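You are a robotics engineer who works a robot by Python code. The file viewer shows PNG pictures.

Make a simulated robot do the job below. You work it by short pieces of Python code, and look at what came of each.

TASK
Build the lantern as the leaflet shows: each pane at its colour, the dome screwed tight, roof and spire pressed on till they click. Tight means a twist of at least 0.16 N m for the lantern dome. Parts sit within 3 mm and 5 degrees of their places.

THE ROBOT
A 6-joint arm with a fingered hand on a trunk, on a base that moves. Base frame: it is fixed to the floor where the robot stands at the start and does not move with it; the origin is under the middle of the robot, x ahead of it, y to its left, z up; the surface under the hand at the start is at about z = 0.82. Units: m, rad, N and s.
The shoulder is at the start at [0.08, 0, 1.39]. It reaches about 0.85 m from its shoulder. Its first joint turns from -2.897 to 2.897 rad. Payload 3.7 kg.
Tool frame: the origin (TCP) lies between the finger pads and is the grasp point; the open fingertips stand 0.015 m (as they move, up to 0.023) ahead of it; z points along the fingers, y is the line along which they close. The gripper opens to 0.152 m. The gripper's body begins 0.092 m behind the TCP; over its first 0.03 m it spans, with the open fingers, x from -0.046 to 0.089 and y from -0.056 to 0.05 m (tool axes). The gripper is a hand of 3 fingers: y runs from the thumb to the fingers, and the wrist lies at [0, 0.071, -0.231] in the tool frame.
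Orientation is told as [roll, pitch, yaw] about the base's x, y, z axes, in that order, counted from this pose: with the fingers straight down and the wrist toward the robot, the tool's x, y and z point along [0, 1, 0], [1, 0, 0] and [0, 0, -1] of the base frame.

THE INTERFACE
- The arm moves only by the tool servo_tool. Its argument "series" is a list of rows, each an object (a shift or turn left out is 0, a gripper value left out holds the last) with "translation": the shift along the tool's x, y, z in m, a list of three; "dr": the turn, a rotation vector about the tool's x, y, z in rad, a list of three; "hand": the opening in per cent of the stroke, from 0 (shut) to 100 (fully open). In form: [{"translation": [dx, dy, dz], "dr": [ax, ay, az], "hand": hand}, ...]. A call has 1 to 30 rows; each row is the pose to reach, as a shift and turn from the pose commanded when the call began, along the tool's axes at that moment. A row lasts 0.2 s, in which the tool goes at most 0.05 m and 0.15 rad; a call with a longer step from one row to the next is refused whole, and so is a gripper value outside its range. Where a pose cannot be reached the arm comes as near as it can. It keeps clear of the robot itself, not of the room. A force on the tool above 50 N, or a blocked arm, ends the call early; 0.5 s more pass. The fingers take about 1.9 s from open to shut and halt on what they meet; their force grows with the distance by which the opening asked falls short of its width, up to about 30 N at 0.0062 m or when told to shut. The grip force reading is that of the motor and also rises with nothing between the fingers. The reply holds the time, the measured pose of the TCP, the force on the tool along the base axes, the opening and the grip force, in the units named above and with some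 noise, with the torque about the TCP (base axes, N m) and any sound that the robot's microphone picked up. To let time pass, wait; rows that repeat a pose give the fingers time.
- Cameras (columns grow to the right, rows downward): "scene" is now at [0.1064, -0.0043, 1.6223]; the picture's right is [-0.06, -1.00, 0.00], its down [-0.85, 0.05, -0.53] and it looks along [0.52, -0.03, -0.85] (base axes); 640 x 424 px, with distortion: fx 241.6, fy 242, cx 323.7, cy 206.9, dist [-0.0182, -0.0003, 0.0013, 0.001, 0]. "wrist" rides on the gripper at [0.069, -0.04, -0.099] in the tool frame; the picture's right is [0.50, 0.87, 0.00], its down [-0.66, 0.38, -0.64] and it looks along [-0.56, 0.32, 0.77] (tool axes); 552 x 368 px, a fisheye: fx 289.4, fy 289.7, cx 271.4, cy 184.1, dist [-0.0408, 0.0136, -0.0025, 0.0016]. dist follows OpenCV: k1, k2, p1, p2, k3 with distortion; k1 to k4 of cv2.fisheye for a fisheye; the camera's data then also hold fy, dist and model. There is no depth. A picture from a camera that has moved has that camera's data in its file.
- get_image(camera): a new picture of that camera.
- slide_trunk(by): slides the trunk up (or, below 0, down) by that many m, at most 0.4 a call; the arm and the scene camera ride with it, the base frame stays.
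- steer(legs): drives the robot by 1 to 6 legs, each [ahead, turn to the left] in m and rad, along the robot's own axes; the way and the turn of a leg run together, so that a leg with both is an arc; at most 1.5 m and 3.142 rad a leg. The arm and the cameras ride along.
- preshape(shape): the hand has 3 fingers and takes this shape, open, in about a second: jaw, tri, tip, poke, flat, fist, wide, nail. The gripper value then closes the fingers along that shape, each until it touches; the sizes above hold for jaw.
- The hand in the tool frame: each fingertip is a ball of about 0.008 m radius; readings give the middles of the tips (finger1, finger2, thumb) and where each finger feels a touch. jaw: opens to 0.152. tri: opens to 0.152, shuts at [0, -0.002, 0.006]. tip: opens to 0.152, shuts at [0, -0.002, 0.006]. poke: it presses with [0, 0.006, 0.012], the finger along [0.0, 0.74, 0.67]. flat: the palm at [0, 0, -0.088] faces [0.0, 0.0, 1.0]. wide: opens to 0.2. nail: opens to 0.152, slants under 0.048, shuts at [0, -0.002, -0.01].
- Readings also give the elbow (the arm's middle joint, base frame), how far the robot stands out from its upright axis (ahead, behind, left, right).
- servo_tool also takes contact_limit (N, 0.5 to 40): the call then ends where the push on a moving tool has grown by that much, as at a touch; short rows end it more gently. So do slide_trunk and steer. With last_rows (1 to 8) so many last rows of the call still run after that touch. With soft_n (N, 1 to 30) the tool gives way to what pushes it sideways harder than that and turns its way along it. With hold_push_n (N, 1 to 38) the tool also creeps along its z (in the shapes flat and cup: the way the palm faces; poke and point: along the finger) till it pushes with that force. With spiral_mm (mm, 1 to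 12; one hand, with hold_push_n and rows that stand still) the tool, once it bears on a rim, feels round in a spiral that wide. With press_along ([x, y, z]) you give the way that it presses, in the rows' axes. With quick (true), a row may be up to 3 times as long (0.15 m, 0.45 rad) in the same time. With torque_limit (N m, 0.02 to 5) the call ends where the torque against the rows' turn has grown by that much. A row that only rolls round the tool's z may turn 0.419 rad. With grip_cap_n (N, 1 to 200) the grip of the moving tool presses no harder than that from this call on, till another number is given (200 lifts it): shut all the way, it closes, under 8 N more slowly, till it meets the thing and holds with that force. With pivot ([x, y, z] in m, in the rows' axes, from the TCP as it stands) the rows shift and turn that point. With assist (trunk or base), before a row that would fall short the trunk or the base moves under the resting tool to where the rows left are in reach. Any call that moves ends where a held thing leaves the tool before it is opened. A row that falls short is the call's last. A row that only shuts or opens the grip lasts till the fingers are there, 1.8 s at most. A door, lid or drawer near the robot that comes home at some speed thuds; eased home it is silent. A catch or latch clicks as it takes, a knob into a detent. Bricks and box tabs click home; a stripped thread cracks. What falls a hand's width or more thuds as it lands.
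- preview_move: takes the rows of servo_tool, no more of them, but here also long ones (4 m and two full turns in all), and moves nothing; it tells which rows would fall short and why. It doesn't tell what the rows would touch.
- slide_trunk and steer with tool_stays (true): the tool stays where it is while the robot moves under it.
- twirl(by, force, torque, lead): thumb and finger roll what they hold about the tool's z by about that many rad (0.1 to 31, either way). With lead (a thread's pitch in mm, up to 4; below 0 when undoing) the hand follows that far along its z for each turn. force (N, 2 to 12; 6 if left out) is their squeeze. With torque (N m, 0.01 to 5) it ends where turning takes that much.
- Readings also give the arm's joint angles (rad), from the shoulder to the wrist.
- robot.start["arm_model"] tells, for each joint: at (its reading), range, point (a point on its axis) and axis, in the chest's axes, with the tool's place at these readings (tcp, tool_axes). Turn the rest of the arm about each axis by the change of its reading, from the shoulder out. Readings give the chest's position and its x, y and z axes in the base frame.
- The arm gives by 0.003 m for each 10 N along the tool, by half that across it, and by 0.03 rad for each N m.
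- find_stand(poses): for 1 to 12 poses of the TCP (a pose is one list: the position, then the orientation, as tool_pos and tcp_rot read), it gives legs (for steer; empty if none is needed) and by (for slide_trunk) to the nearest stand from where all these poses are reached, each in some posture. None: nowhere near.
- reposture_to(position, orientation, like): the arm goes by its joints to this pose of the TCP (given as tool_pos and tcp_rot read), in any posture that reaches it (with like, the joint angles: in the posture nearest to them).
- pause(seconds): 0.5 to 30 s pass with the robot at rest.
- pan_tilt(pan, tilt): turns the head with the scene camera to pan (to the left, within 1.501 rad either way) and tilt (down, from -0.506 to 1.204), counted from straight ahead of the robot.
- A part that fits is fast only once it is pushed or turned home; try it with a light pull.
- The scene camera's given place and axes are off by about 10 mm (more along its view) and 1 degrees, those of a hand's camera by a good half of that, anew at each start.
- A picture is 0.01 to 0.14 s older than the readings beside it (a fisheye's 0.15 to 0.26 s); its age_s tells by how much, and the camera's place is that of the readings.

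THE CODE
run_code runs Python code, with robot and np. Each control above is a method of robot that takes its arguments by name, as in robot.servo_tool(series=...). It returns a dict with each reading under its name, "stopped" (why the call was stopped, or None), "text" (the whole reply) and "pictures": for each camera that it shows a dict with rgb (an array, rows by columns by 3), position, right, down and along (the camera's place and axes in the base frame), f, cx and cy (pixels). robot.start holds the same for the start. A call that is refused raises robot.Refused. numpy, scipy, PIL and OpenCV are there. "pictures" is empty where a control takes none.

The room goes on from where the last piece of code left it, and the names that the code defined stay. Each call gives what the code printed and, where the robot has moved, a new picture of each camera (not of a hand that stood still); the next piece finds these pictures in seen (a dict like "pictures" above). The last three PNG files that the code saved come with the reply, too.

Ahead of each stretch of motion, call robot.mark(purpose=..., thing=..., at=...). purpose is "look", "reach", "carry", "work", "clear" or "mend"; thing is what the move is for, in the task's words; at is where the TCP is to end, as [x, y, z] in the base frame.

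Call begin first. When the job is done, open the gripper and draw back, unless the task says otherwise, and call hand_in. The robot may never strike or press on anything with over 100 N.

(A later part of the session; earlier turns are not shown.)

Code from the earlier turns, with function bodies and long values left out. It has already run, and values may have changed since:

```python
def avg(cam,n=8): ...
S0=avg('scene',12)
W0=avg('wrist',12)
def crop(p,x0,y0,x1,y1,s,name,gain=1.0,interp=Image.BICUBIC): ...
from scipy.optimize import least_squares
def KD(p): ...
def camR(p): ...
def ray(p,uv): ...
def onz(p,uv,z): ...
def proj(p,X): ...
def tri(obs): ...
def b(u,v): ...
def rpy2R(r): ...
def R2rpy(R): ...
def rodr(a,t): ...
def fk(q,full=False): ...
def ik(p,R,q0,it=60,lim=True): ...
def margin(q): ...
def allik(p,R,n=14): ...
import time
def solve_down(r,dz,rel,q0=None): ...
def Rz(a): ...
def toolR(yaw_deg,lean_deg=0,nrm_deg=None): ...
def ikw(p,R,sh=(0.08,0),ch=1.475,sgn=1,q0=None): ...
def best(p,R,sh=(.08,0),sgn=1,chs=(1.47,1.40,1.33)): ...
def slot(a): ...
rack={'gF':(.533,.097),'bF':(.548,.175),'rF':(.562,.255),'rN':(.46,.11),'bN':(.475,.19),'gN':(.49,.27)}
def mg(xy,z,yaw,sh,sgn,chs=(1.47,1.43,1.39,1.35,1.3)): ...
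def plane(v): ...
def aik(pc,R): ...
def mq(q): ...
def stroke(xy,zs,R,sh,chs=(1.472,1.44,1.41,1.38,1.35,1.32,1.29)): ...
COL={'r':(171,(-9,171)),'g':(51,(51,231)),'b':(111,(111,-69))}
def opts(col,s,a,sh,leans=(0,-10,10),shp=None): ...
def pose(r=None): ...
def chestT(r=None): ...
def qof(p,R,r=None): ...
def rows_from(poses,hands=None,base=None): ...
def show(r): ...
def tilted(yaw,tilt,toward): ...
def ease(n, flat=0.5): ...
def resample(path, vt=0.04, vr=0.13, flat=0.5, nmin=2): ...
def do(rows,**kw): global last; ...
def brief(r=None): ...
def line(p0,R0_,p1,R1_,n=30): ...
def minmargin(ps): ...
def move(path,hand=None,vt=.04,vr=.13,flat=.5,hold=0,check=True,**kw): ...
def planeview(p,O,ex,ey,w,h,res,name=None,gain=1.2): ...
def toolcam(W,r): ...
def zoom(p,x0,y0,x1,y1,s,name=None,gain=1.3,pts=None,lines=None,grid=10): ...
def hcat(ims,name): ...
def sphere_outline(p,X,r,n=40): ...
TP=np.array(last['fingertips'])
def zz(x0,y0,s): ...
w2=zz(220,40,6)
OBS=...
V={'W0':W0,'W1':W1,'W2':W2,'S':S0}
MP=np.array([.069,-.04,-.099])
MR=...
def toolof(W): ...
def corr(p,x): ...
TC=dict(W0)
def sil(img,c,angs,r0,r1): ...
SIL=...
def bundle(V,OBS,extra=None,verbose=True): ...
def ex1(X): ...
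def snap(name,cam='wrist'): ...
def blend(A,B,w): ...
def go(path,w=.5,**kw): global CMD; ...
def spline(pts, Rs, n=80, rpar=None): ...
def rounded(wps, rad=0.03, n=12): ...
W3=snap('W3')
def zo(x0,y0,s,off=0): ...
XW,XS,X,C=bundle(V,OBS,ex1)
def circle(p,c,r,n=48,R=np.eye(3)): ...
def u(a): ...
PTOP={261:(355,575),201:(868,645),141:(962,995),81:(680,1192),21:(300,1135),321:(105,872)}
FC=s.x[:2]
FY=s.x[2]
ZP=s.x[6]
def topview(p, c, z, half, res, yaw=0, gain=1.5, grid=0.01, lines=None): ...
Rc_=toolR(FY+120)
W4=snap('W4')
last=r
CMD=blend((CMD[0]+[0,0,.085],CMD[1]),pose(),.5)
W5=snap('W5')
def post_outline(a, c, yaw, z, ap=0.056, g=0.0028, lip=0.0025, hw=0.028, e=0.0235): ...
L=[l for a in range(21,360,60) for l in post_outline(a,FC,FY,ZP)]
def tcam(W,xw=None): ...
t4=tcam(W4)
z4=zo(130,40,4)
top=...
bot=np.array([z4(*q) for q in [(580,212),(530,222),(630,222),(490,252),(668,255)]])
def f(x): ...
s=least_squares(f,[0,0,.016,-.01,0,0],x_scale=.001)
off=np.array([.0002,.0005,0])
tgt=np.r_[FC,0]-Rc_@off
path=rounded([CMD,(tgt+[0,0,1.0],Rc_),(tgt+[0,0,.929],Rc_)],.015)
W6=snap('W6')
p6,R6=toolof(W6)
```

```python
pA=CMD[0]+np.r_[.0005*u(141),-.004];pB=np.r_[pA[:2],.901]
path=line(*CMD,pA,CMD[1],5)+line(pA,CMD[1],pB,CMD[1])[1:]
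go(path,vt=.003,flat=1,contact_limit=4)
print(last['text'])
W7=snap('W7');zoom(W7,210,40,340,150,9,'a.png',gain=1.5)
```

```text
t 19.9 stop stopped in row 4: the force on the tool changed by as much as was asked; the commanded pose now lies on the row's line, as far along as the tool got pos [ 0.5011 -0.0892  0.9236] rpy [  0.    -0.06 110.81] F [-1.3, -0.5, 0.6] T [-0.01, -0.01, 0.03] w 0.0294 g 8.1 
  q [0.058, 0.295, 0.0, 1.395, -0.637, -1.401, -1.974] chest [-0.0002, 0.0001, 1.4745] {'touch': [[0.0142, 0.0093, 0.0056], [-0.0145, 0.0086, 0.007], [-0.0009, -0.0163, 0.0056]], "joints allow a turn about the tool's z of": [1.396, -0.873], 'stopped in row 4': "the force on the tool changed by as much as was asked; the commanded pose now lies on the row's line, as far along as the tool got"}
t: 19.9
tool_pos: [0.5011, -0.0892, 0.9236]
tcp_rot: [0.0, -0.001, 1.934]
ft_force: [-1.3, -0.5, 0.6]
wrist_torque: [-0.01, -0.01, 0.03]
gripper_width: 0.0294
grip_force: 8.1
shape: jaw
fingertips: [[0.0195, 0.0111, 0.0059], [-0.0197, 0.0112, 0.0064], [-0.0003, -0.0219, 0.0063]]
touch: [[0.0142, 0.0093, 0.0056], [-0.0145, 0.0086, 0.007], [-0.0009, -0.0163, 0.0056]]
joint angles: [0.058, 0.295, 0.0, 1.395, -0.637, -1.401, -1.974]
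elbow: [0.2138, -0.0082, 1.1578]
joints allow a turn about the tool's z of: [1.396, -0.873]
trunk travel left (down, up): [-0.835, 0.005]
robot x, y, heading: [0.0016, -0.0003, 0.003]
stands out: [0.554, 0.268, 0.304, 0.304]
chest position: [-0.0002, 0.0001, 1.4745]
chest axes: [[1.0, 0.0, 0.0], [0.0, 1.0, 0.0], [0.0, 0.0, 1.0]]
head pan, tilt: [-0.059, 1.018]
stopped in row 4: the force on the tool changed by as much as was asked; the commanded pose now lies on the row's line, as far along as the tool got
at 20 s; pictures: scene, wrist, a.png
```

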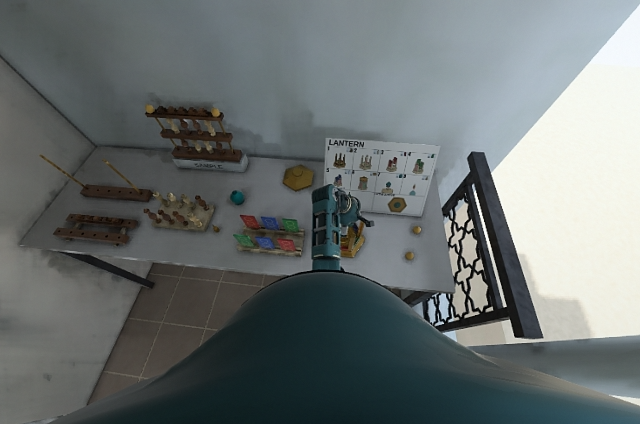

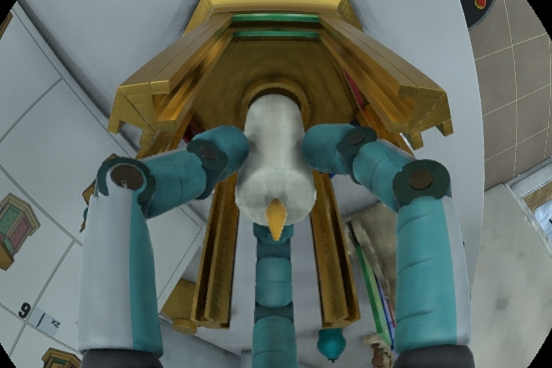

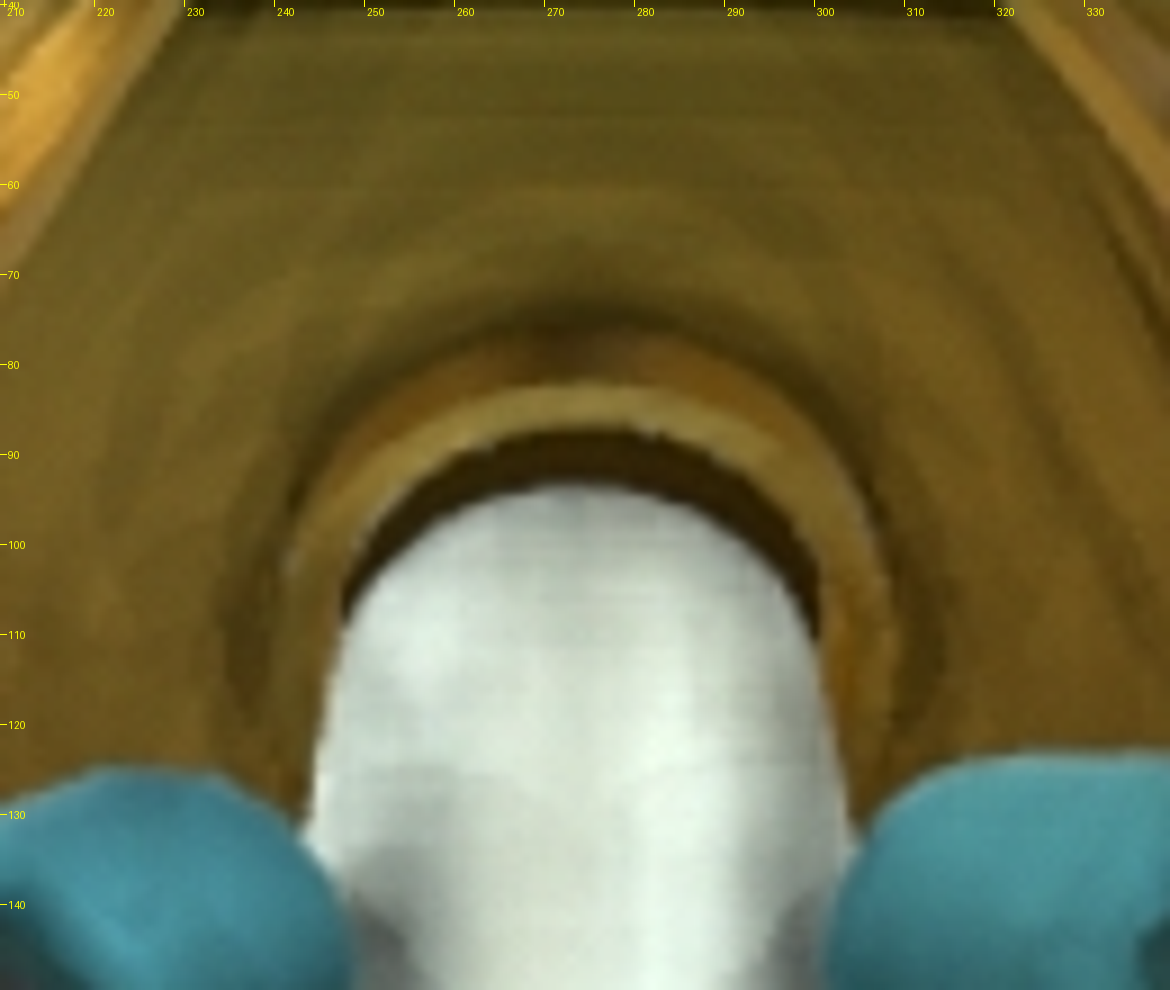

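```python
C['W7']=corr(W7,XW)
L=[l for a in range(21,360,60) for l in post_outline(a,FC,FY,ZP)]
topview(C['W7'],FC,ZP,.075,.000125,FY+60,gain=1.8,grid=0,lines=L).save('a.png')
zoom(W7,100,0,460,340,3.5,'b.png',gain=1.8,grid=20)
print(toolof(W7)[0],np.degrees(R2rpy(toolof(W7)[1])))
```

```text
[ 0.5027 -0.0887  0.9231] [  0.1731  -0.0044 110.8484]
at 20 s; pictures: a.png, b.png
```

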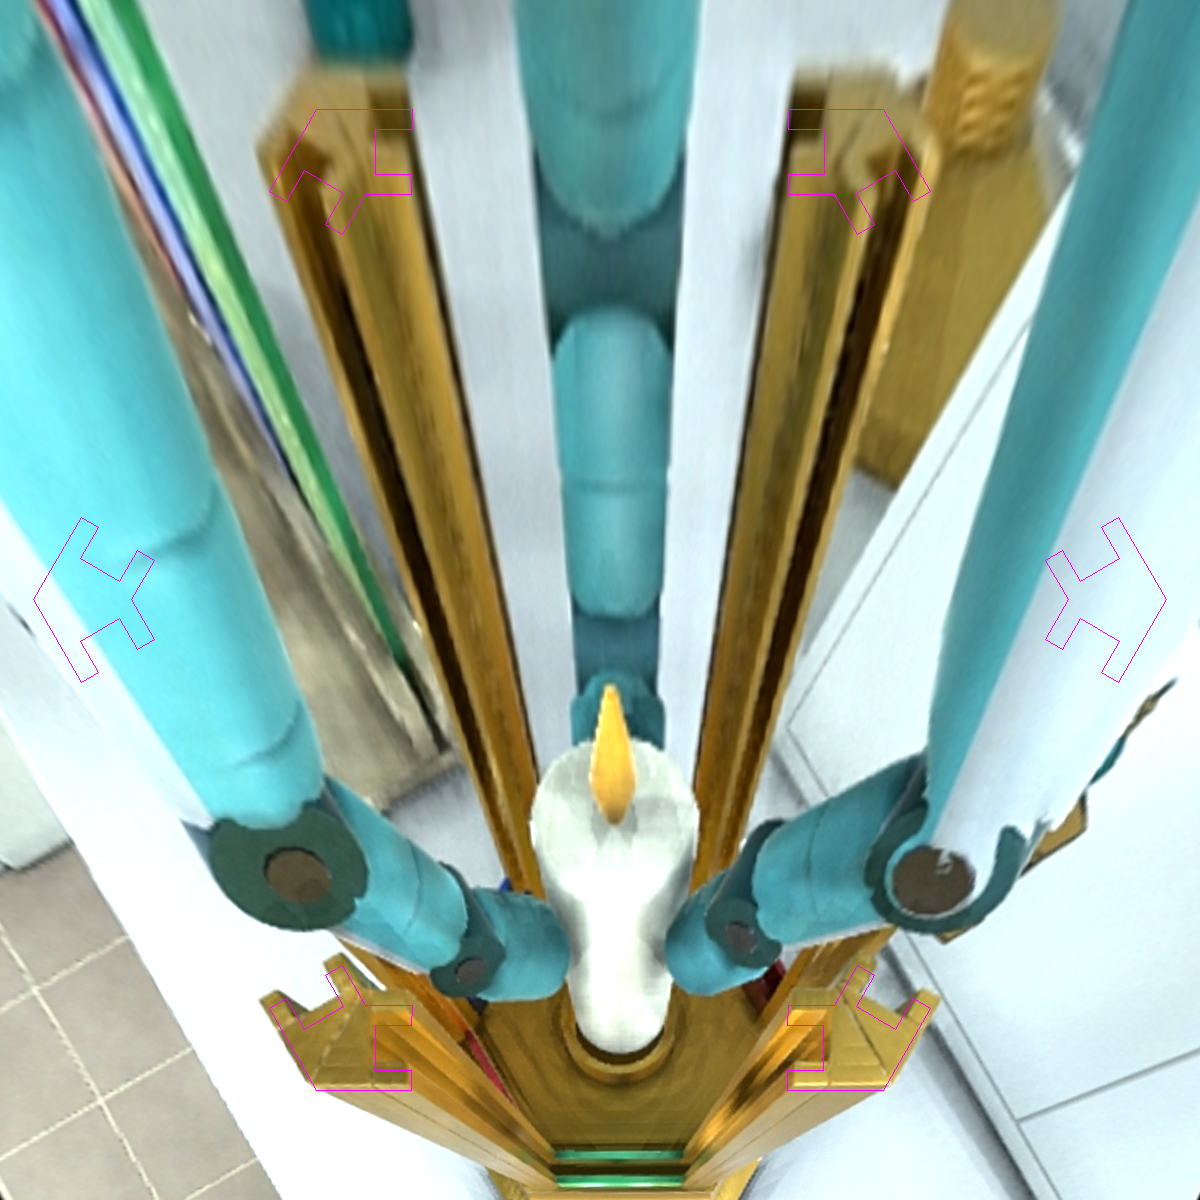

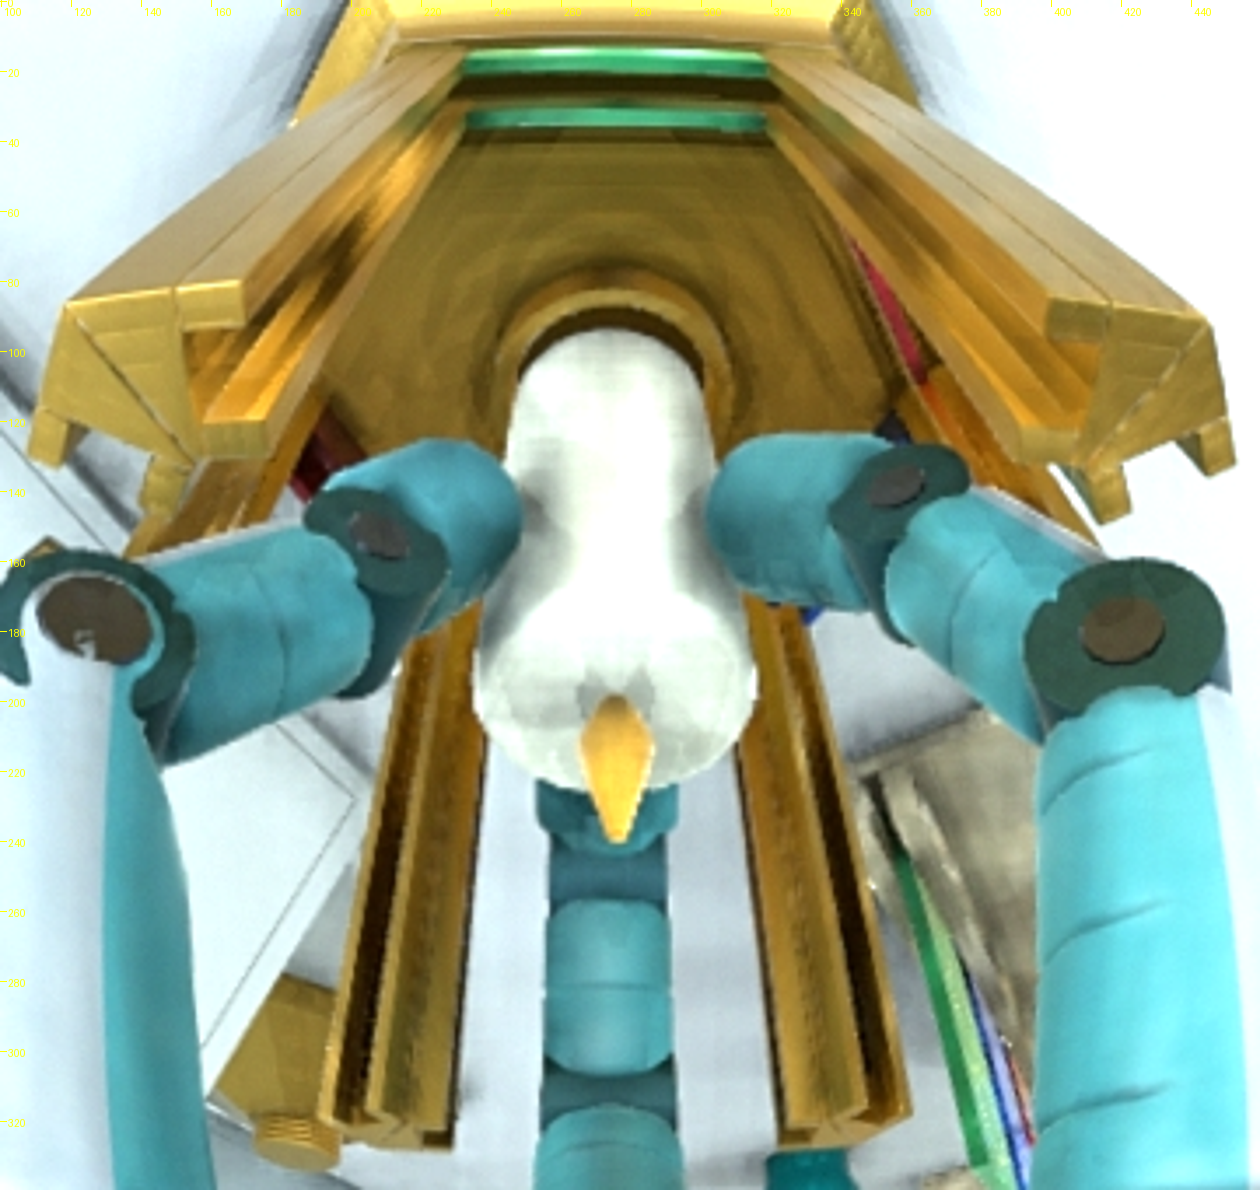

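```python
z7=zo(100,0,3.5);z5=zo(150,0,5)
T30=np.tan(np.pi/6)
# frame features: (view, side normal angle, sign along, kind, uv)
FO=[('W7',231,+1,'oc',z7(66,303)),('W7',231,+1,'oo',z7(241,280)),('W7',231,+1,'oi',z7(245,323)),('W7',231,+1,'gb',z7(183,331)),('W7',231,+1,'io',z7(266,419)),('W7',231,+1,'ii',z7(268,452)),
('W7',291,-1,'oo',z7(27,458)),('W7',291,-1,'oi',z7(58,466)),
('W7',231,-1,'oc',z7(1210,318)),('W7',231,-1,'oo',z7(1048,296)),('W7',231,-1,'oi',z7(1046,336)),('W7',231,-1,'gb',z7(1102,343)),('W7',231,-1,'io',z7(1020,428)),('W7',231,-1,'ii',z7(1019,460)),
('W7',171,+1,'oo',z7(1236,463)),('W7',171,+1,'oi',z7(1207,476)),
('W7',51,-1,'oo',z7(453,1150)),('W7',51,-1,'oc',z7(347,1146)),('W7',-9,+1,'oo',z7(319,1118)),('W7',51,+1,'oo',z7(778,1149)),('W7',51,+1,'oc',z7(880,1140)),('W7',111,-1,'oo',z7(912,1110)),
('W5',291,+1,'oc',z5(85,571)),('W5',171,-1,'oc',z5(1144,573)),('W5',231,+1,'oc',z5(307,88)),('W5',231,-1,'oc',z5(935,88)),('W5',51,-1,'oc',z5(381,925)),('W5',51,+1,'oc',z5(848,923)),
('W5',-9,-1,'oo',z5(132,633)),('W5',111,+1,'oo',z5(1098,633)),
('W7',231,+1,'so',z7(463,64)),('W7',231,-1,'so',z7(768,68)),('W7',231,+1,'si',z7(468,120)),('W7',231,-1,'si',z7(767,123)),
('W5',231,+1,'so',z5(482,24)),('W5',231,-1,'so',z5(745,25)),('W5',231,+1,'si',z5(482,70)),('W5',231,-1,'si',z5(742,71)),
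('W5',291,+1,'B',z5(205,300)),('W5',171,-1,'B',z5(1013,300)),('W5',0,0,'rim',z5(611,319)),('W2',0,0,'rim',w2(563,536))]
for a in (261,201,321,141):
    for v,uv in OBS.pop('B%d'%a): FO.append((v,a-30,1,'B',uv))
for a,uv in PTOP.items(): FO.append(('W2',a-30,1,'pc',w2(*uv)))
OBS.pop('cup')
OBS['dometop'].append(('W5',(324.5,309.5)))if 0 else None
PAR=dict(cx=FC[0],cy=FC[1],yaw=np.radians(FY),zp=.966,ap=.056,g=.0028,lip=.0025,e=.0235,hw=.028,zs=.857,RB=.0904,zt=.8195,zr=.86,rp=.064,cr=.016,ch=.072,cox=0.,coy=0.)
def fpt(P,side,s,k):
    c_=np.array([P['cx'],P['cy']]);a=side+9+np.degrees(P['yaw']);n=u(a);t=u(a+90)*s;ap,g,lip,e=P['ap'],P['g'],P['lip'],P['e'];z=P['zp']
    if k=='oc':p,q=ap+g+lip,(ap+g+lip)*T30
    elif k=='oo':p,q=ap+g+lip,e
    elif k=='oi':p,q=ap+g,e
    elif k=='gb':p,q=ap+g,P['hw']
    elif k=='io':p,q=ap-g,e
    elif k=='ii':p,q=ap-g-lip,e
    elif k=='so':p,q,z=ap+g+lip/2,e,P['zs']
    elif k=='si':p,q,z=ap-g-lip/2,e,P['zs']
    elif k=='B':p,q,z=P['RB']*.866025,P['RB']*.5,P['zt']
    elif k=='pc':p,q=P['rp']*.866025,P['rp']*.5
    elif k=='rim':p,q,z=0,0,P['zr']
    return np.r_[c_+n*p+t*q,z]
c3=zo(240,45,8)
ctop3=np.array([c3(*q) for q in [(98,540),(528,540),(310,742),(150,672),(475,675),(320,367)]]);cbot3=np.array([c3(*q) for q in [(285,103),(200,126),(375,128),(145,185),(425,172)]])
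def bundle2(V,OBS,FO,PAR,verbose=True):
    names=list(OBS);vw=list(V);pk=list(PAR)
    X0=np.array([tri([(corr(V[v],XW if v[0]=='W' else XS),uv) for v,uv in OBS[k]])[0] for k in names])
    def unpack(x):
        xw,xs=x[:6],x[6:12];i=12;nv=x[i:i+6*len(vw)].reshape(-1,6);i+=6*len(vw);ft=x[i:i+3];i+=3;P=dict(zip(pk,x[i:i+len(pk)]));i+=len(pk)
        C={v:corr(V[v],(xw if v[0]=='W' else xs)+nv[j]) for j,v in enumerate(vw)}
        return xw,xs,nv,ft,P,dict(zip(names,x[i:].reshape(-1,3))),C
    def f(x):
        xw,xs,nv,ft,P,X,C=unpack(x)
        r=[xw[:3]/.008,xw[3:]/.005,xs[:3]/.015,xs[3:]/.012,(nv[:,:3]/.0015).ravel(),(nv[:,3:]/.0007).ravel(),(ft-[0,0,.002])/.002]
        for v in vw:
            o=[(X[k],uv,.5) for k in names for vv,uv in OBS[k] if vv==v]+[(fpt(P,sd,s,k),uv,1. if k in('pc','B','so','si') or v=='W7' else .6) for vv,sd,s,k,uv in FO if vv==v]
            if o: r.append(((proj(C[v],[a[0] for a in o])-np.array([a[1] for a in o]))/np.array([a[2] for a in o])[:,None]).ravel())
        tc=corr(TC,xw)
        for i in range(3):
            t=TP[i].copy();t[:2]*=1+ft[0]/.084;t[2]+=ft[1];d=t-tc['position'];L=np.linalg.norm(d)
            a=np.arccos(ray(tc,SIL[i])@d/L);r.append((np.sin(a)*L-(.008+ft[2]))/.002)
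        r+=ex1(X)
        # candle: standing (W3) and gripped (W4)
        ct=X['ctop'];r.append([(ct[2]-P['zt']-P['ch'])/.0002])
        for pts,z in ((ctop3,ct[2]),(cbot3,P['zt'])):
            a=onz(C['W3'],pts,z);r.append((np.linalg.norm(a[:,:2]-ct[:2],axis=1)-P['cr'])/.0004)
        for pts,z in ((top,ct[2]),(bot,P['zt'])):
            a=onz(C['W4'],pts,z);r.append((np.linalg.norm(a[:,:2]-ct[:2]-[P['cox'],P['coy']],axis=1)-P['cr'])/.0004)
        r.append([P['cox']/.0007,P['coy']/.0007])
        hold=C['W4']['position']+camR(C['W4'])@camR(tc).T@(np.array([-.0002,.0004,.006])-tc['position'])
        r.append((hold[:2]-ct[:2]-[P['cox'],P['coy']])/.0003)
        return np.concatenate(r)
    s=least_squares(f,np.r_[XW,XS,np.zeros(3+6*len(vw)),list(PAR.values()),X0.ravel()],loss='soft_l1',x_scale=.01,max_nfev=25)
    xw,xs,nv,ft,P,X,C=unpack(s.x);sd=np.sqrt(np.diag(np.linalg.inv(s.jac.T@s.jac)))
    if verbose:
        print('wrist',xw,'sd',sd[:6]);print('scene',xs);print('ft',ft,'cost',s.cost,len(s.fun));print({k:round(float(v),4) for k,v in P.items()},np.degrees(P['yaw']))
        for v,n in zip(vw,nv):print(v,n)
        print([(v,k,np.round(proj(C[v],fpt(P,sd_,s_,k))[0]-uv,1).tolist()) for v,sd_,s_,k,uv in FO])
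        for k in names: print(k,X[k])
    return xw,xs,P,X,C
Vb={k:V[k] for k in ('W0','W1','W2','W3','W4','W5','W7','S')}
t=time.time();XW,XS,PAR,X,C=bundle2(Vb,OBS,FO,PAR);print(time.time()-t)
```

```text
wrist [-0.0045  0.0085 -0.0021 -0.0022 -0.0024  0.0012] sd [0.0018 0.0018 0.002  0.0004 0.0015 0.0019]
scene [ 0.0009 -0.0079 -0.0002 -0.0028  0.0051 -0.0082]
ft [ 0.0009 -0.0003  0.0026] cost 57.19150625526457 391
{'cx': 0.5007, 'cy': -0.0896, 'yaw': -0.1585, 'zp': 0.9659, 'ap': 0.0555, 'g': 0.0032, 'lip': 0.0025, 'e': 0.0235, 'hw': 0.0277, 'zs': 0.8588, 'RB': 0.0901, 'zt': 0.821, 'zr': 0.8571, 'rp': 0.0639, 'cr': 0.0165, 'ch': 0.0725, 'cox': 0.0001, 'coy': -0.0} -9.081157227828609
W0 [ 0.0001  0.0005 -0.0011  0.0001 -0.0002  0.0002]
W1 [-0.0008 -0.0014  0.0012 -0.0002  0.0002 -0.0003]
W2 [ 0.0008  0.0004 -0.0007  0.0001 -0.0005 -0.0002]
W3 [-0.0017  0.0002  0.0005  0.      0.0013  0.    ]
W4 [ 0.0004 -0.0002 -0.0002  0.0001 -0.0002  0.0001]
W5 [ 0.0005  0.0001  0.0013 -0.      0.0006 -0.0002]
W7 [-0.0001  0.0001 -0.0006 -0.0001 -0.001   0.0003]
S [ 0.     -0.0001 -0.     -0.      0.     -0.    ]
[('W7', 'oc', [-0.1, 0.2]), ('W7', 'oo', [-0.2, 0.7]), ('W7', 'oi', [0.4, -0.1]), ('W7', 'gb', [-0.1, -0.7]), ('W7', 'io', [-0.9, -0.0]), ('W7', 'ii', [0.4, 0.8]), ('W7', 'oo', [0.3, -1.2]), ('W7', 'oi', [0.3, 0.5]), ('W7', 'oc', [-0.3, 0.4]), ('W7', 'oo', [1.2, -0.1]), ('W7', 'oi', [-0.5, -0.6]), ('W7', 'gb', [0.0, -0.6]), ('W7', 'io', [1.0, -0.4]), ('W7', 'ii', [-1.1, 0.3]), ('W7', 'oo', [-0.4, -0.0]), ('W7', 'oi', [-0.3, -0.0]), ('W7', 'oo', [0.2, 0.4]), ('W7', 'oc', [7.8, 0.1]), ('W7', 'oo', [0.2, -0.4]), ('W7', 'oo', [0.3, -0.1]), ('W7', 'oc', [-6.5, 0.6]), ('W7', 'oo', [0.3, 0.5]), ('W5', 'oc', [-0.4, -0.2]), ('W5', 'oc', [0.6, 0.1]), ('W5', 'oc', [-0.5, -0.2]), ('W5',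 'oc', [0.1, 0.6]), ('W5', 'oc', [-0.0, -0.3]), ('W5', 'oc', [-0.3, 0.2]), ('W5', 'oo', [0.8, 0.3]), ('W5', 'oo', [-0.8, 0.8]), ('W7', 'so', [0.0, 0.3]), ('W7', 'so', [0.4, 0.2]), ('W7', 'si', [-0.9, -0.4]), ('W7', 'si', [-0.2, -0.4]), ('W5', 'so', [0.2, -0.1]), ('W5', 'so', [-0.1, 0.0]), ('W5', 'si', [0.4, -0.2]), ('W5', 'si', [0.2, -0.1]), ('W5', 'B', [0.0, -2.0]), ('W5', 'B', [0.6, -1.4]), ('W5', 'rim', [0.2, -0.3]), ('W2', 'rim', [-0.1, 0.2]), ('W2', 'B', [-0.3, 0.1]), ('W3', 'B', [-0.5, 1.4]), ('S', 'B', [-0.5, 0.9]), ('W2', 'B', [-0.3, -0.0]), ('W3', 'B', [0.5, 1.2]), ('S', 'B', [-0.7, -0.3]), ('W2', 'B', [0.6, -0.6]), ('W3', 'B', [-1.1, 0.1]), ('W2', 'B', [-0.0, -0.8]), ('S', 'B', [0.3, -0.2]), ('W0', 'B', [-1.1, -0.5]), ('W2', 'pc', [0.5, -0.4]), ('W2', 'pc', [-0.5, 0.8]), ('W2', 'pc', [0.7, -0.9]), ('W2', 'pc', [-0.2, 0.1]), ('W2', 'pc', [0.1, 1.0]), ('W2', 'pc', [0.1, -0.6])]
gNl [0.4789 0.3041 0.9434]
gNr [0.4715 0.2514 0.9434]
bNl [0.4668 0.2256 0.9434]
bNr [0.459  0.1729 0.9434]
rNl [0.4541 0.1463 0.9435]
rNr [0.4459 0.0936 0.9434]
rFl [0.5583 0.2916 0.9435]
rFr [0.5499 0.2389 0.9433]
bFl [0.5458 0.2125 0.9435]
bFr [0.5377 0.16   0.9434]
gFl [0.5334 0.1336 0.9436]
gFr [0.5253 0.0809 0.9435]
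dometop [0.7093 0.3516 0.8792]
rooftop [0.8169 0.0862 0.8659]
hc [ 0.6156 -0.3261  0.8634]
hbr [ 0.5958 -0.3431  0.8335]
hbl [ 0.6016 -0.304   0.8345]
hl [ 0.6217 -0.2871  0.863 ]
htl [ 0.6361 -0.3093  0.892 ]
htr [ 0.6302 -0.3484  0.8919]
hr [ 0.6093 -0.3649  0.8629]
ctop [ 0.4343 -0.442   0.8936]
7.5087761878967285
at 20 s; pictures: none, as the robot has not moved
```

```python
FO=[o for o in FO if not(o[0]=='W7' and o[1]==51 and o[3]=='oc')]
FC=np.array([PAR['cx'],PAR['cy']]);FY=np.degrees(PAR['yaw']);ZP=PAR['zp']
k7=zo(210,40,9)
rin=np.array([k7(*q) for q in [(580,428),(480,450),(680,448),(400,505),(760,503),(350,580),(812,570)]])
rout=np.array([k7(*q) for q in [(580,381),(460,408),(700,406),(360,475),(800,470),(295,570),(872,560)]])
cb7=np.array([k7(*q) for q in [(577,481),(490,500),(665,500),(400,552),(752,552),(360,597),(797,600)]])
def cfit(P,r=None):
    s=least_squares(lambda x:np.linalg.norm(P[:,:2]-x[:2],axis=1)-(r or x[2]),np.r_[P[:,:2].mean(0)+.01*u(51),.017],x_scale=.001);return s.x
for z in (.857,.86,.863,.866):
    print(z,'in',cfit(onz(C['W7'],rin,z)),'out',cfit(onz(C['W7'],rout,z)),'candle',cfit(onz(C['W7'],cb7,z)),cfit(onz(C['W7'],cb7,z),.016)[:2], 'W5',onz(C['W5'],z5(611,319),z)[:2],np.linalg.norm(onz(C['W5'],z5(500,319),z)-onz(C['W5'],z5(722,319),z))/2)
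C['W6']=corr(W6,XW)
hcat([topview(C[v],FC,.861,.03,.0001,FY+60,gain=2,grid=.005) for v in ('W6','W7')],'a.png')
```

```text
0.857 in [ 0.5007 -0.0898  0.0168] out [ 0.5013 -0.089   0.021 ] candle [ 0.5038 -0.0866  0.0172] [ 0.5028 -0.0878] W5 [ 0.5011 -0.0894] 0.021508360587634508
0.86 in [ 0.4999 -0.091   0.0164] out [ 0.5004 -0.0901  0.0206] candle [ 0.5029 -0.0878  0.0169] [ 0.5022 -0.0887] W5 [ 0.5006 -0.0901] 0.021273704774095174
0.863 in [ 0.499  -0.0922  0.0161] out [ 0.4995 -0.0913  0.0203] candle [ 0.5019 -0.0891  0.0166] [ 0.5015 -0.0896] W5 [ 0.5    -0.0908] 0.02103904896055582
0.866 in [ 0.4981 -0.0934  0.0158] out [ 0.4986 -0.0925  0.0199] candle [ 0.501  -0.0903  0.0163] [ 0.5008 -0.0906] W5 [ 0.4995 -0.0915] 0.02080439314701647
at 20 s; pictures: a.png
```

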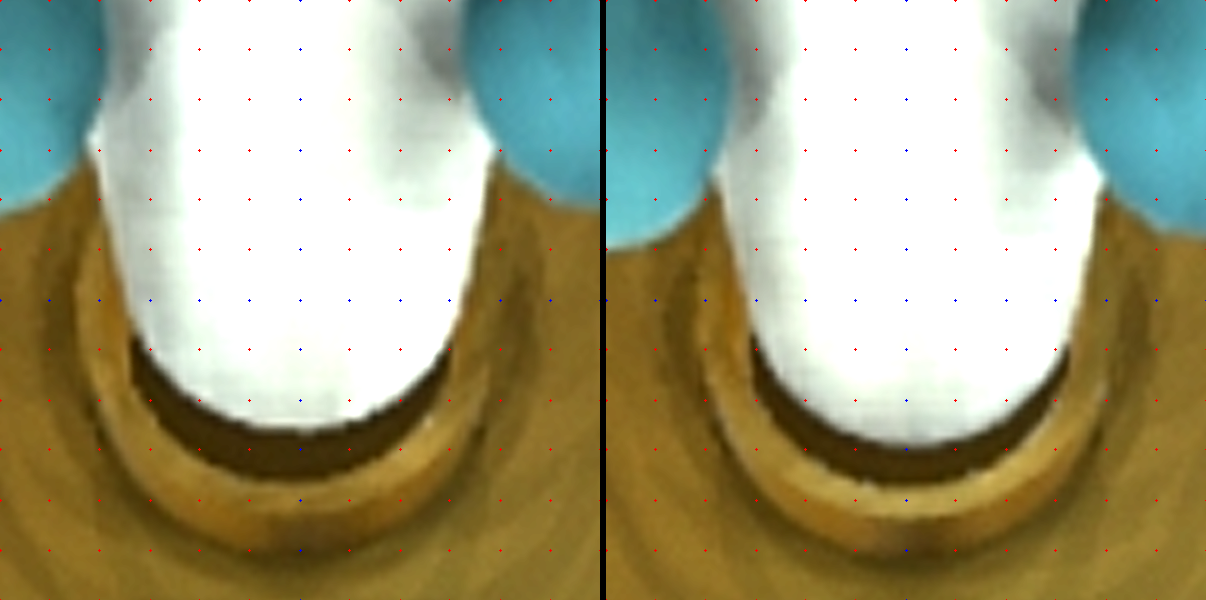

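```python
r=robot.pause(seconds=1.0);last=r;brief(r)
```

```text
t 20.9 stop None pos [ 0.5008 -0.0892  0.9236] rpy [  0.     0.06 110.81] F [0.7, 0.0, -0.2] T [0.04, -0.03, -0.03] w 0.0294 g 8.0 
  q [0.058, 0.295, 0.0, 1.395, -0.637, -1.401, -1.974] chest [-0.0003, 0.0001, 1.4746] {'mean force': [-0.17, -0.31, 0.62], 'touch': [[0.0139, 0.009, 0.0059], [-0.014, 0.0091, 0.0057], [-0.0011, -0.0158, 0.0054]]}
at 21 s; pictures: scene, wrist
```

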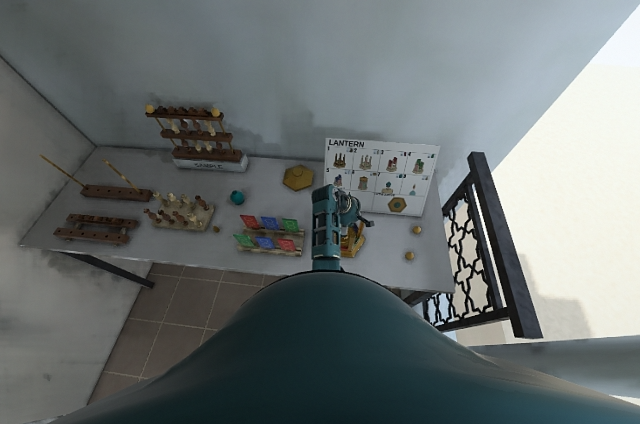

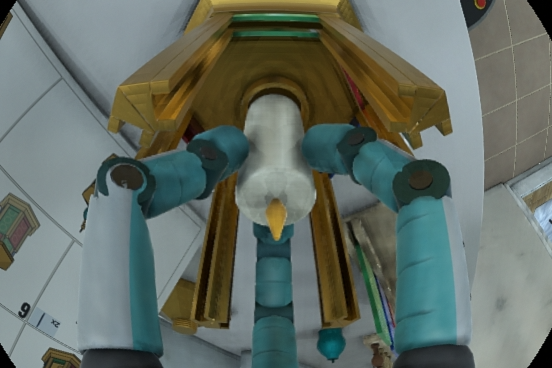

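```python
CMD=(np.array([.5013,-.0892,.9236]),Rc_)
pA=CMD[0]+[-.0014,-.0008,.0003];pB=np.r_[pA[:2],.902]
ps=[(pA,Rc_)]+[(pA+(pB-pA)*s,Rc_) for s in np.linspace(0,1,10)[1:]]
r=do(rows_from(ps,base=CMD),contact_limit=6);brief(r)
W8=snap('W8');zoom(W8,210,40,340,150,9,'a.png',gain=1.5)
```

```text
t 23.2 stop stopped in row 9: the force on the tool changed by as much as was asked; the commanded pose now lies on the row's line, as far along as the tool got pos [ 0.4997 -0.0892  0.9115] rpy [  0.     0.06 110.81] F [-0.7, 0.3, 1.1] T [-0.01, -0.03, -0.02] w 0.0297 g 7.6 
  q [0.061, 0.291, 0.0, 1.353, -0.642, -1.363, -1.95] chest [-0.0005, 0.0001, 1.4745] {'touch': [[0.0142, 0.0086, 0.0061], [-0.0153, 0.0085, 0.006], [-0.0012, -0.0157, 0.006]], "joints allow a turn about the tool's z of": [5.061, -0.873], 'stopped in row 9': "the force on the tool changed by as much as was asked; the commanded pose now lies on the row's line, as far along as the tool got"}
at 23 s; pictures: scene, wrist, a.png
```

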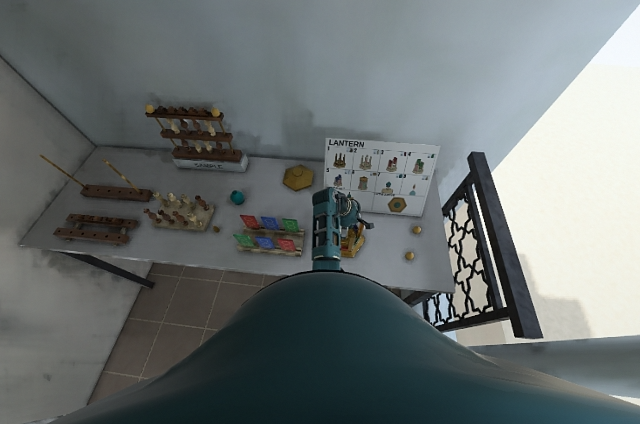

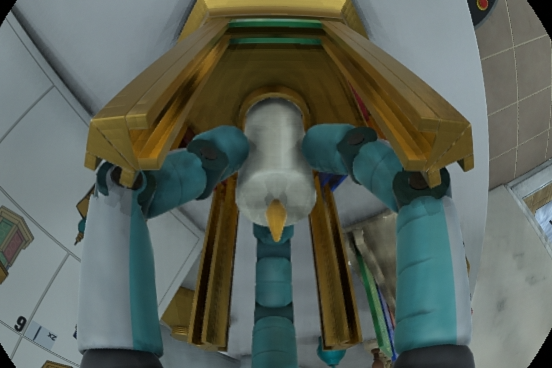

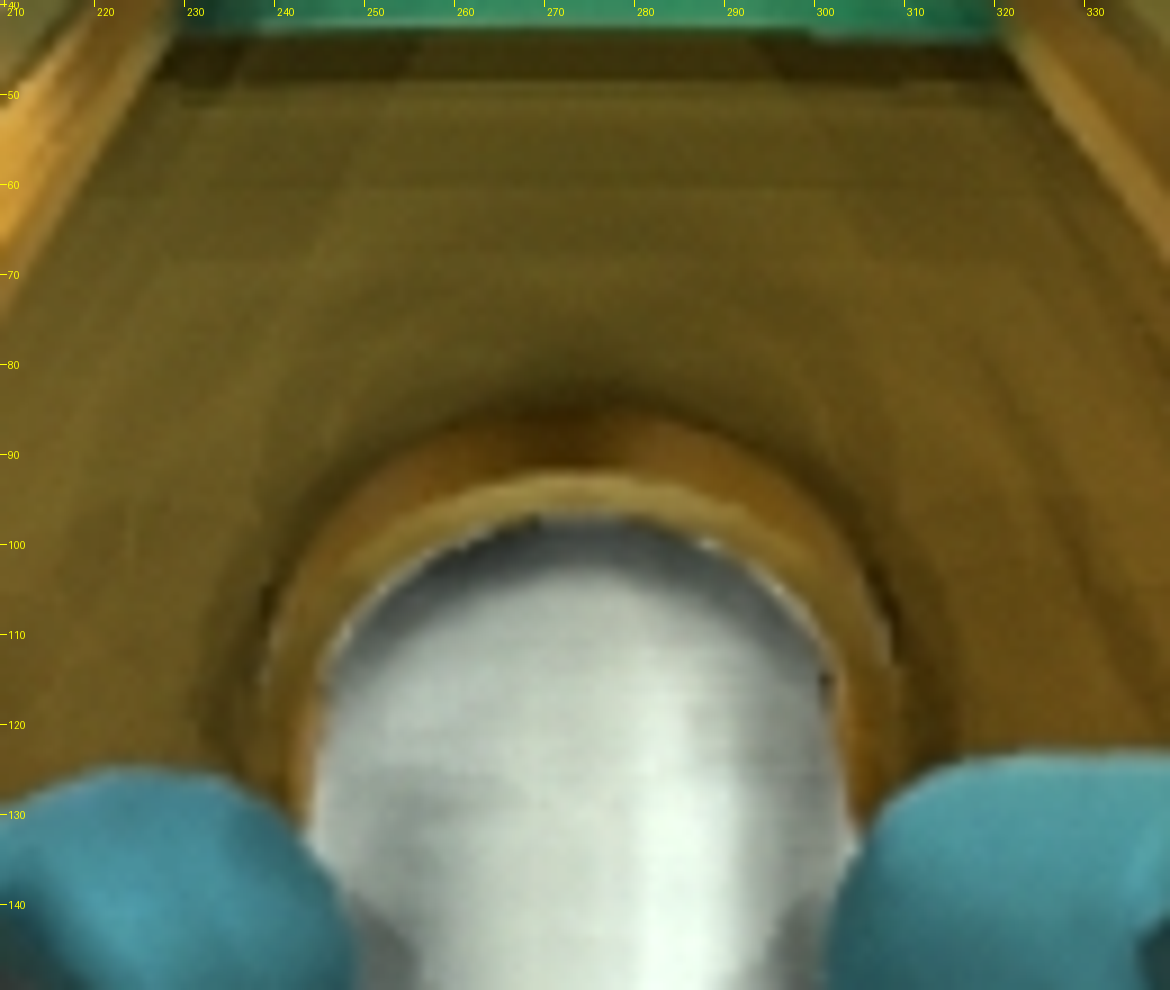

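```python
rack={k:((X[k+'l']+X[k+'r'])/2)[:2] for k in rack};RN=170.95
def slot(a): return FC+PAR['ap']*u(a+9+FY)
def mq(q):
    if q is None: return -1
    m=margin(q);return min(m[4],m[5],.5*(q[3]-.3))
CHS=(1.474,1.45,1.42,1.39,1.36,1.33,1.30)
def opts(col,s,a,sh,leans=(0,),shp=None,br=(1,-1)):
    n=COL[col][0];o=[]
    for k in range(6):
      for lean in leans:
        m1=stroke(rack[col+s],(.94,.965),toolR(RN+60*k,lean,RN),sh if shp is None else shp,CHS)
        if m1[0]<0 or m1[2] not in br: continue
        for fl in (0,180):
            m2=stroke(slot(a),(.968,1.087),toolR(n+60*k+fl,lean,n+fl),sh,CHS)
            if m2[0]>0 and m1[2]==m2[2]: o.append((round(float(min(m1[0],m2[0])),2),(171+60*k)%360,(n+60*k+fl)%360,lean,m1[1],m2[1],m1[2]))
    return sorted(o,reverse=True)
t=time.time();RES={}
for sx in (-.02,.01,.04,.07,.10):
  for sy in (0,.05,.1,.15,.2,.25):
    for br in (1,-1):
      row=[]
      for col in 'rgb':
        a1,a2=COL[col][1]
        bb=[]
        for pa in ((a1,a2),(a2,a1)):
            o=[(opts(col,s,a,(sx,sy),(0,-12,12),br=(br,))+[(-1,)])[0] for s,a in zip('FN',pa)]
            bb.append((min(x[0] for x in o),max(x[0] for x in o),pa,o))
        row.append(max(bb))
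      RES[sx,sy,br]=row
      print(sx,sy,br,[(r[0],r[1]) for r in row])
print(time.time()-t)
```

```text
-0.02 0 1 [(-1, 0.28), (-1, -1), (0.31, 0.43)]
-0.02 0 -1 [(0.24, 0.28), (-1, -1), (0.09, 0.28)]
-0.02 0.05 1 [(0.11, 0.29), (-1, -1), (0.32, 0.39)]
-0.02 0.05 -1 [(0.2, 0.24), (-1, 0.08), (0.14, 0.25)]
-0.02 0.1 1 [(0.25, 0.34), (-1, 0.06), (0.27, 0.31)]
-0.02 0.1 -1 [(0.19, 0.21), (-1, 0.18), (0.19, 0.19)]
-0.02 0.15 1 [(0.23, 0.28), (-1, 0.12), (0.18, 0.24)]
-0.02 0.15 -1 [(0.08, 0.18), (0.04, 0.08), (0.19, 0.24)]
-0.02 0.2 1 [(0.13, 0.32), (-1, 0.16), (0.06, 0.17)]
-0.02 0.2 -1 [(-1, 0.21), (-1, 0.2), (0.18, 0.28)]
-0.02 0.25 1 [(-1, 0.4), (-1, 0.1), (-1, 0.08)]
-0.02 0.25 -1 [(0.01, 0.15), (-1, 0.14), (0.17, 0.29)]
0.01 0 1 [(0.16, 0.21), (-1, -1), (0.26, 0.45)]
0.01 0 -1 [(0.18, 0.3), (-1, -1), (0.19, 0.3)]
0.01 0.05 1 [(0.25, 0.28), (-1, -1), (0.31, 0.4)]
0.01 0.05 -1 [(0.14, 0.25), (-1, 0.1), (0.16, 0.26)]
0.01 0.1 1 [(0.29, 0.33), (0.01, 0.01), (0.29, 0.31)]
0.01 0.1 -1 [(0.12, 0.22), (-1, 0.2), (0.18, 0.18)]
0.01 0.15 1 [(0.31, 0.35), (-1, 0.11), (0.23, 0.24)]
0.01 0.15 -1 [(0.11, 0.21), (0.03, 0.25), (0.12, 0.29)]
0.01 0.2 1 [(0.31, 0.37), (0.05, 0.17), (0.11, 0.12)]
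0.01 0.2 -1 [(0.12, 0.12), (0.04, 0.2), (0.18, 0.29)]
0.01 0.25 1 [(0.21, 0.41), (0.05, 0.09), (-1, 0.12)]
0.01 0.25 -1 [(0.03, 0.18), (0.01, 0.14), (0.29, 0.3)]
0.04 0 1 [(0.17, 0.23), (-1, 0.02), (0.21, 0.39)]
0.04 0 -1 [(0.13, 0.31), (-1, 0.02), (0.23, 0.31)]
0.04 0.05 1 [(0.22, 0.29), (-1, 0.02), (0.27, 0.42)]
0.04 0.05 -1 [(0.08, 0.29), (-1, 0.12), (0.21, 0.22)]
0.04 0.1 1 [(0.28, 0.32), (-1, 0.08), (0.28, 0.32)]
0.04 0.1 -1 [(0.06, 0.24), (0.01, 0.22), (0.14, 0.19)]
0.04 0.15 1 [(0.33, 0.36), (0.06, 0.07), (0.22, 0.23)]
0.04 0.15 -1 [(0.04, 0.21), (0.1, 0.11), (0.11, 0.29)]
0.04 0.2 1 [(0.35, 0.43), (0.12, 0.17), (0.11, 0.11)]
0.04 0.2 -1 [(0.06, 0.16), (0.1, 0.11), (0.2, 0.32)]
0.04 0.25 1 [(0.35, 0.36), (0.09, 0.11), (0.06, 0.09)]
0.04 0.25 -1 [(0.09, 0.1), (0.02, 0.05), (0.3, 0.33)]
0.07 0 1 [(0.11, 0.24), (-1, -1), (0.17, 0.35)]
0.07 0 -1 [(0.08, 0.26), (0.04, 0.05), (0.24, 0.27)]
0.07 0.05 1 [(0.16, 0.29), (-1, -1), (0.23, 0.41)]
0.07 0.05 -1 [(0.03, 0.24), (-1, 0.15), (0.18, 0.21)]
0.07 0.1 1 [(0.23, 0.35), (-1, -1), (0.29, 0.32)]
0.07 0.1 -1 [(-1, 0.22), (0.02, 0.25), (0.17, 0.2)]
0.07 0.15 1 [(0.32, 0.35), (0.02, 0.03), (0.21, 0.24)]
0.07 0.15 -1 [(-1, 0.24), (0.07, 0.12), (0.14, 0.3)]
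0.07 0.2 1 [(0.35, 0.41), (0.09, 0.13), (0.11, 0.15)]
0.07 0.2 -1 [(-1, 0.17), (0.06, 0.06), (0.21, 0.37)]
0.07 0.25 1 [(0.33, 0.37), (0.11, 0.17), (0.01, 0.12)]
0.07 0.25 -1 [(0.12, 0.13), (-1, 0.08), (0.31, 0.36)]
0.1 0 1 [(0.05, 0.18), (-1, -1), (0.14, 0.31)]
0.1 0 -1 [(0.03, 0.2), (-1, 0.06), (0.18, 0.23)]
0.1 0.05 1 [(0.12, 0.25), (-1, -1), (0.2, 0.37)]
0.1 0.05 -1 [(-1, 0.17), (-1, 0.17), (0.15, 0.17)]
0.1 0.1 1 [(0.19, 0.3), (-1, -1), (0.26, 0.32)]
0.1 0.1 -1 [(-1, 0.16), (0.02, 0.04), (0.12, 0.21)]
0.1 0.15 1 [(0.29, 0.36), (-1, 0.01), (0.2, 0.21)]
0.1 0.15 -1 [(-1, 0.16), (-1, 0.12), (0.14, 0.31)]
0.1 0.2 1 [(0.33, 0.36), (-1, 0.11), (0.11, 0.15)]
0.1 0.2 -1 [(0.02, 0.2), (-1, 0.03), (0.23, 0.41)]
0.1 0.25 1 [(0.28, 0.39), (0.07, 0.14), (-1, 0.16)]
0.1 0.25 -1 [(0.14, 0.16), (-1, 0.06), (0.32, 0.39)]
51.59251618385315
at 23 s; pictures: none, as the robot has not moved
```

```python
for sh in [(.04,.18),(.05,.19),(.04,.2),(.06,.21)]:
    print(sh)
    for col in 'gb':
        for s in 'FN':
            for a in COL[col][1]:
                print('  ',col+s,a,opts(col,s,a,sh,(0,-8,8,-15,15),br=(1,))[:3],opts(col,s,a,sh,(0,),br=(1,))[:1])
zoom(S0,0,215,480,424,2.8,'a.png',gain=1.8,grid=40)
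zoom(W0,0,0,220,200,5,'b.png',gain=1.8,grid=40)
zoom(W3,400,0,552,200,5,'c.png',gain=1.8,grid=40)
```

```text
(0.04, 0.18)
   gF 51 [(0.1, 51, 111, -15, 1.45, 1.39, 1), (0.08, 51, 111, 0, 1.45, 1.45, 1), (0.08, 51, 111, -8, 1.45, 1.42, 1)] [(0.08, 51, 111, 0, 1.45, 1.45, 1)]
   gF 231 [(0.1, 51, 111, -15, 1.45, 1.42, 1), (0.08, 51, 111, 0, 1.45, 1.474, 1), (0.08, 51, 111, -8, 1.45, 1.45, 1)] [(0.08, 51, 111, 0, 1.45, 1.474, 1)]
   gN 51 [(0.08, 171, 51, -15, 1.3, 1.474, 1), (0.06, 171, 51, -8, 1.474, 1.474, 1)] []
   gN 231 [(0.15, 171, 51, -15, 1.3, 1.474, 1), (0.11, 171, 51, -8, 1.474, 1.474, 1), (0.09, 171, 51, 0, 1.474, 1.474, 1)] [(0.09, 171, 51, 0, 1.474, 1.474, 1)]
   bF 111 [(0.17, 171, 111, 15, 1.474, 1.474, 1), (0.12, 171, 111, 8, 1.474, 1.474, 1), (0.08, 171, 111, 0, 1.474, 1.474, 1)] [(0.08, 171, 111, 0, 1.474, 1.474, 1)]
   bF -69 [(0.17, 171, 111, 15, 1.474, 1.3, 1), (0.12, 171, 111, 8, 1.474, 1.36, 1), (0.11, 111, 51, -15, 1.45, 1.45, 1)] [(0.08, 171, 111, 0, 1.474, 1.39, 1)]
   bN 111 [(0.17, 171, 111, 15, 1.474, 1.474, 1), (0.14, 171, 111, 8, 1.474, 1.474, 1), (0.11, 171, 111, 0, 1.474, 1.474, 1)] [(0.11, 171, 111, 0, 1.474, 1.474, 1)]
   bN -69 [(0.17, 171, 111, 15, 1.474, 1.3, 1), (0.14, 171, 111, 8, 1.474, 1.36, 1), (0.11, 171, 111, 0, 1.474, 1.39, 1)] [(0.11, 171, 111, 0, 1.474, 1.39, 1)]
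(0.05, 0.19)
   gF 51 [(0.13, 51, 111, -15, 1.474, 1.39, 1), (0.11, 51, 111, -8, 1.474, 1.42, 1), (0.05, 51, 111, 8, 1.45, 1.45, 1)] [(0.04, 51, 111, 0, 1.45, 1.45, 1)]
   gF 231 [(0.13, 51, 111, -15, 1.474, 1.42, 1), (0.11, 51, 111, -8, 1.474, 1.45, 1), (0.05, 51, 111, 8, 1.45, 1.474, 1)] [(0.04, 51, 111, 0, 1.45, 1.474, 1)]
   gN 51 [(0.08, 171, 51, -15, 1.3, 1.474, 1), (0.06, 171, 51, -8, 1.474, 1.474, 1)] []
   gN 231 [(0.16, 171, 51, -15, 1.3, 1.474, 1), (0.11, 171, 51, -8, 1.474, 1.474, 1), (0.09, 171, 51, 0, 1.474, 1.474, 1)] [(0.09, 171, 51, 0, 1.474, 1.474, 1)]
   bF 111 [(0.13, 171, 111, 15, 1.474, 1.474, 1), (0.09, 171, 111, 8, 1.474, 1.474, 1), (0.06, 171, 111, -15, 1.3, 1.474, 1)] [(0.05, 171, 111, 0, 1.474, 1.474, 1)]
   bF -69 [(0.14, 111, 51, -15, 1.45, 1.45, 1), (0.13, 171, 111, 15, 1.474, 1.33, 1), (0.09, 171, 111, 8, 1.474, 1.36, 1)] [(0.05, 171, 111, 0, 1.474, 1.39, 1)]
   bN 111 [(0.14, 171, 111, 15, 1.474, 1.474, 1), (0.11, 171, 111, 8, 1.474, 1.474, 1), (0.09, 171, 111, -15, 1.3, 1.474, 1)] [(0.08, 171, 111, 0, 1.474, 1.474, 1)]
   bN -69 [(0.14, 171, 111, 15, 1.474, 1.33, 1), (0.14, 111, 51, -15, 1.474, 1.45, 1), (0.11, 171, 111, 8, 1.474, 1.36, 1)] [(0.08, 171, 111, 0, 1.474, 1.39, 1)]
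(0.04, 0.2)
   gF 51 [(0.13, 51, 111, -15, 1.45, 1.36, 1), (0.11, 51, 111, -8, 1.45, 1.42, 1), (0.07, 51, 111, 0, 1.45, 1.42, 1)] [(0.07, 51, 111, 0, 1.45, 1.42, 1)]
   gF 231 [(0.13, 51, 111, -15, 1.45, 1.39, 1), (0.11, 51, 111, -8, 1.45, 1.45, 1), (0.07, 51, 111, 0, 1.45, 1.474, 1)] [(0.07, 51, 111, 0, 1.45, 1.474, 1)]
   gN 51 [(0.12, 171, 51, -15, 1.3, 1.474, 1), (0.05, 171, 51, -8, 1.474, 1.45, 1)] []
   gN 231 [(0.19, 171, 51, -15, 1.3, 1.474, 1), (0.15, 171, 51, -8, 1.474, 1.474, 1), (0.08, 171, 51, 0, 1.474, 1.45, 1)] [(0.08, 171, 51, 0, 1.474, 1.45, 1)]
   bF 111 [(0.12, 171, 111, 15, 1.474, 1.474, 1), (0.07, 171, 111, 8, 1.474, 1.474, 1), (0.04, 171, 111, -15, 1.3, 1.474, 1)] [(0.03, 171, 111, 0, 1.474, 1.474, 1)]
   bF -69 [(0.13, 111, 51, -15, 1.45, 1.42, 1), (0.12, 171, 111, 15, 1.474, 1.3, 1), (0.07, 171, 111, 8, 1.474, 1.33, 1)] [(0.03, 171, 111, 0, 1.474, 1.36, 1)]
   bN 111 [(0.12, 171, 111, 15, 1.474, 1.474, 1), (0.09, 171, 111, 8, 1.474, 1.474, 1), (0.07, 171, 111, -15, 1.3, 1.474, 1)] [(0.05, 171, 111, 0, 1.474, 1.474, 1)]
   bN -69 [(0.13, 111, 51, -15, 1.474, 1.42, 1), (0.12, 171, 111, 15, 1.474, 1.3, 1), (0.09, 171, 111, 8, 1.474, 1.33, 1)] [(0.05, 171, 111, 0, 1.474, 1.36, 1)]
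(0.06, 0.21)
   gF 51 [(0.15, 51, 111, -15, 1.474, 1.39, 1), (0.13, 51, 111, -8, 1.474, 1.42, 1), (0.12, 51, 111, 0, 1.474, 1.45, 1)] [(0.12, 51, 111, 0, 1.474, 1.45, 1)]
   gF 231 [(0.15, 51, 111, -15, 1.474, 1.42, 1), (0.13, 51, 111, -8, 1.474, 1.474, 1), (0.12, 51, 111, 0, 1.474, 1.474, 1)] [(0.12, 51, 111, 0, 1.474, 1.474, 1)]
   gN 51 [(0.1, 171, 51, -15, 1.3, 1.474, 1), (0.07, 171, 51, -8, 1.474, 1.474, 1)] []
   gN 231 [(0.19, 171, 51, -15, 1.3, 1.474, 1), (0.14, 171, 51, -8, 1.474, 1.474, 1), (0.11, 171, 51, 0, 1.474, 1.474, 1)] [(0.11, 171, 51, 0, 1.474, 1.474, 1)]
   bF 111 [(0.08, 171, 111, 15, 1.474, 1.474, 1), (0.04, 171, 111, 8, 1.474, 1.474, 1), (0.02, 171, 111, -15, 1.3, 1.474, 1)] []
   bF -69 [(0.14, 111, 51, -15, 1.474, 1.42, 1), (0.09, 111, 51, -8, 1.474, 1.39, 1), (0.08, 171, 111, 15, 1.474, 1.33, 1)] [(0.03, 111, 51, 0, 1.45, 1.33, 1)]
   bN 111 [(0.09, 171, 111, 15, 1.474, 1.474, 1), (0.06, 171, 111, 8, 1.474, 1.474, 1), (0.05, 171, 111, -15, 1.3, 1.474, 1)] [(0.02, 171, 111, 0, 1.474, 1.474, 1)]
   bN -69 [(0.14, 111, 51, -15, 1.474, 1.42, 1), (0.09, 171, 111, 15, 1.474, 1.33, 1), (0.09, 111, 51, -8, 1.474, 1.39, 1)] [(0.03, 111, 51, 0, 1.474, 1.33, 1)]
at 23 s; pictures: a.png, b.png, c.png
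```

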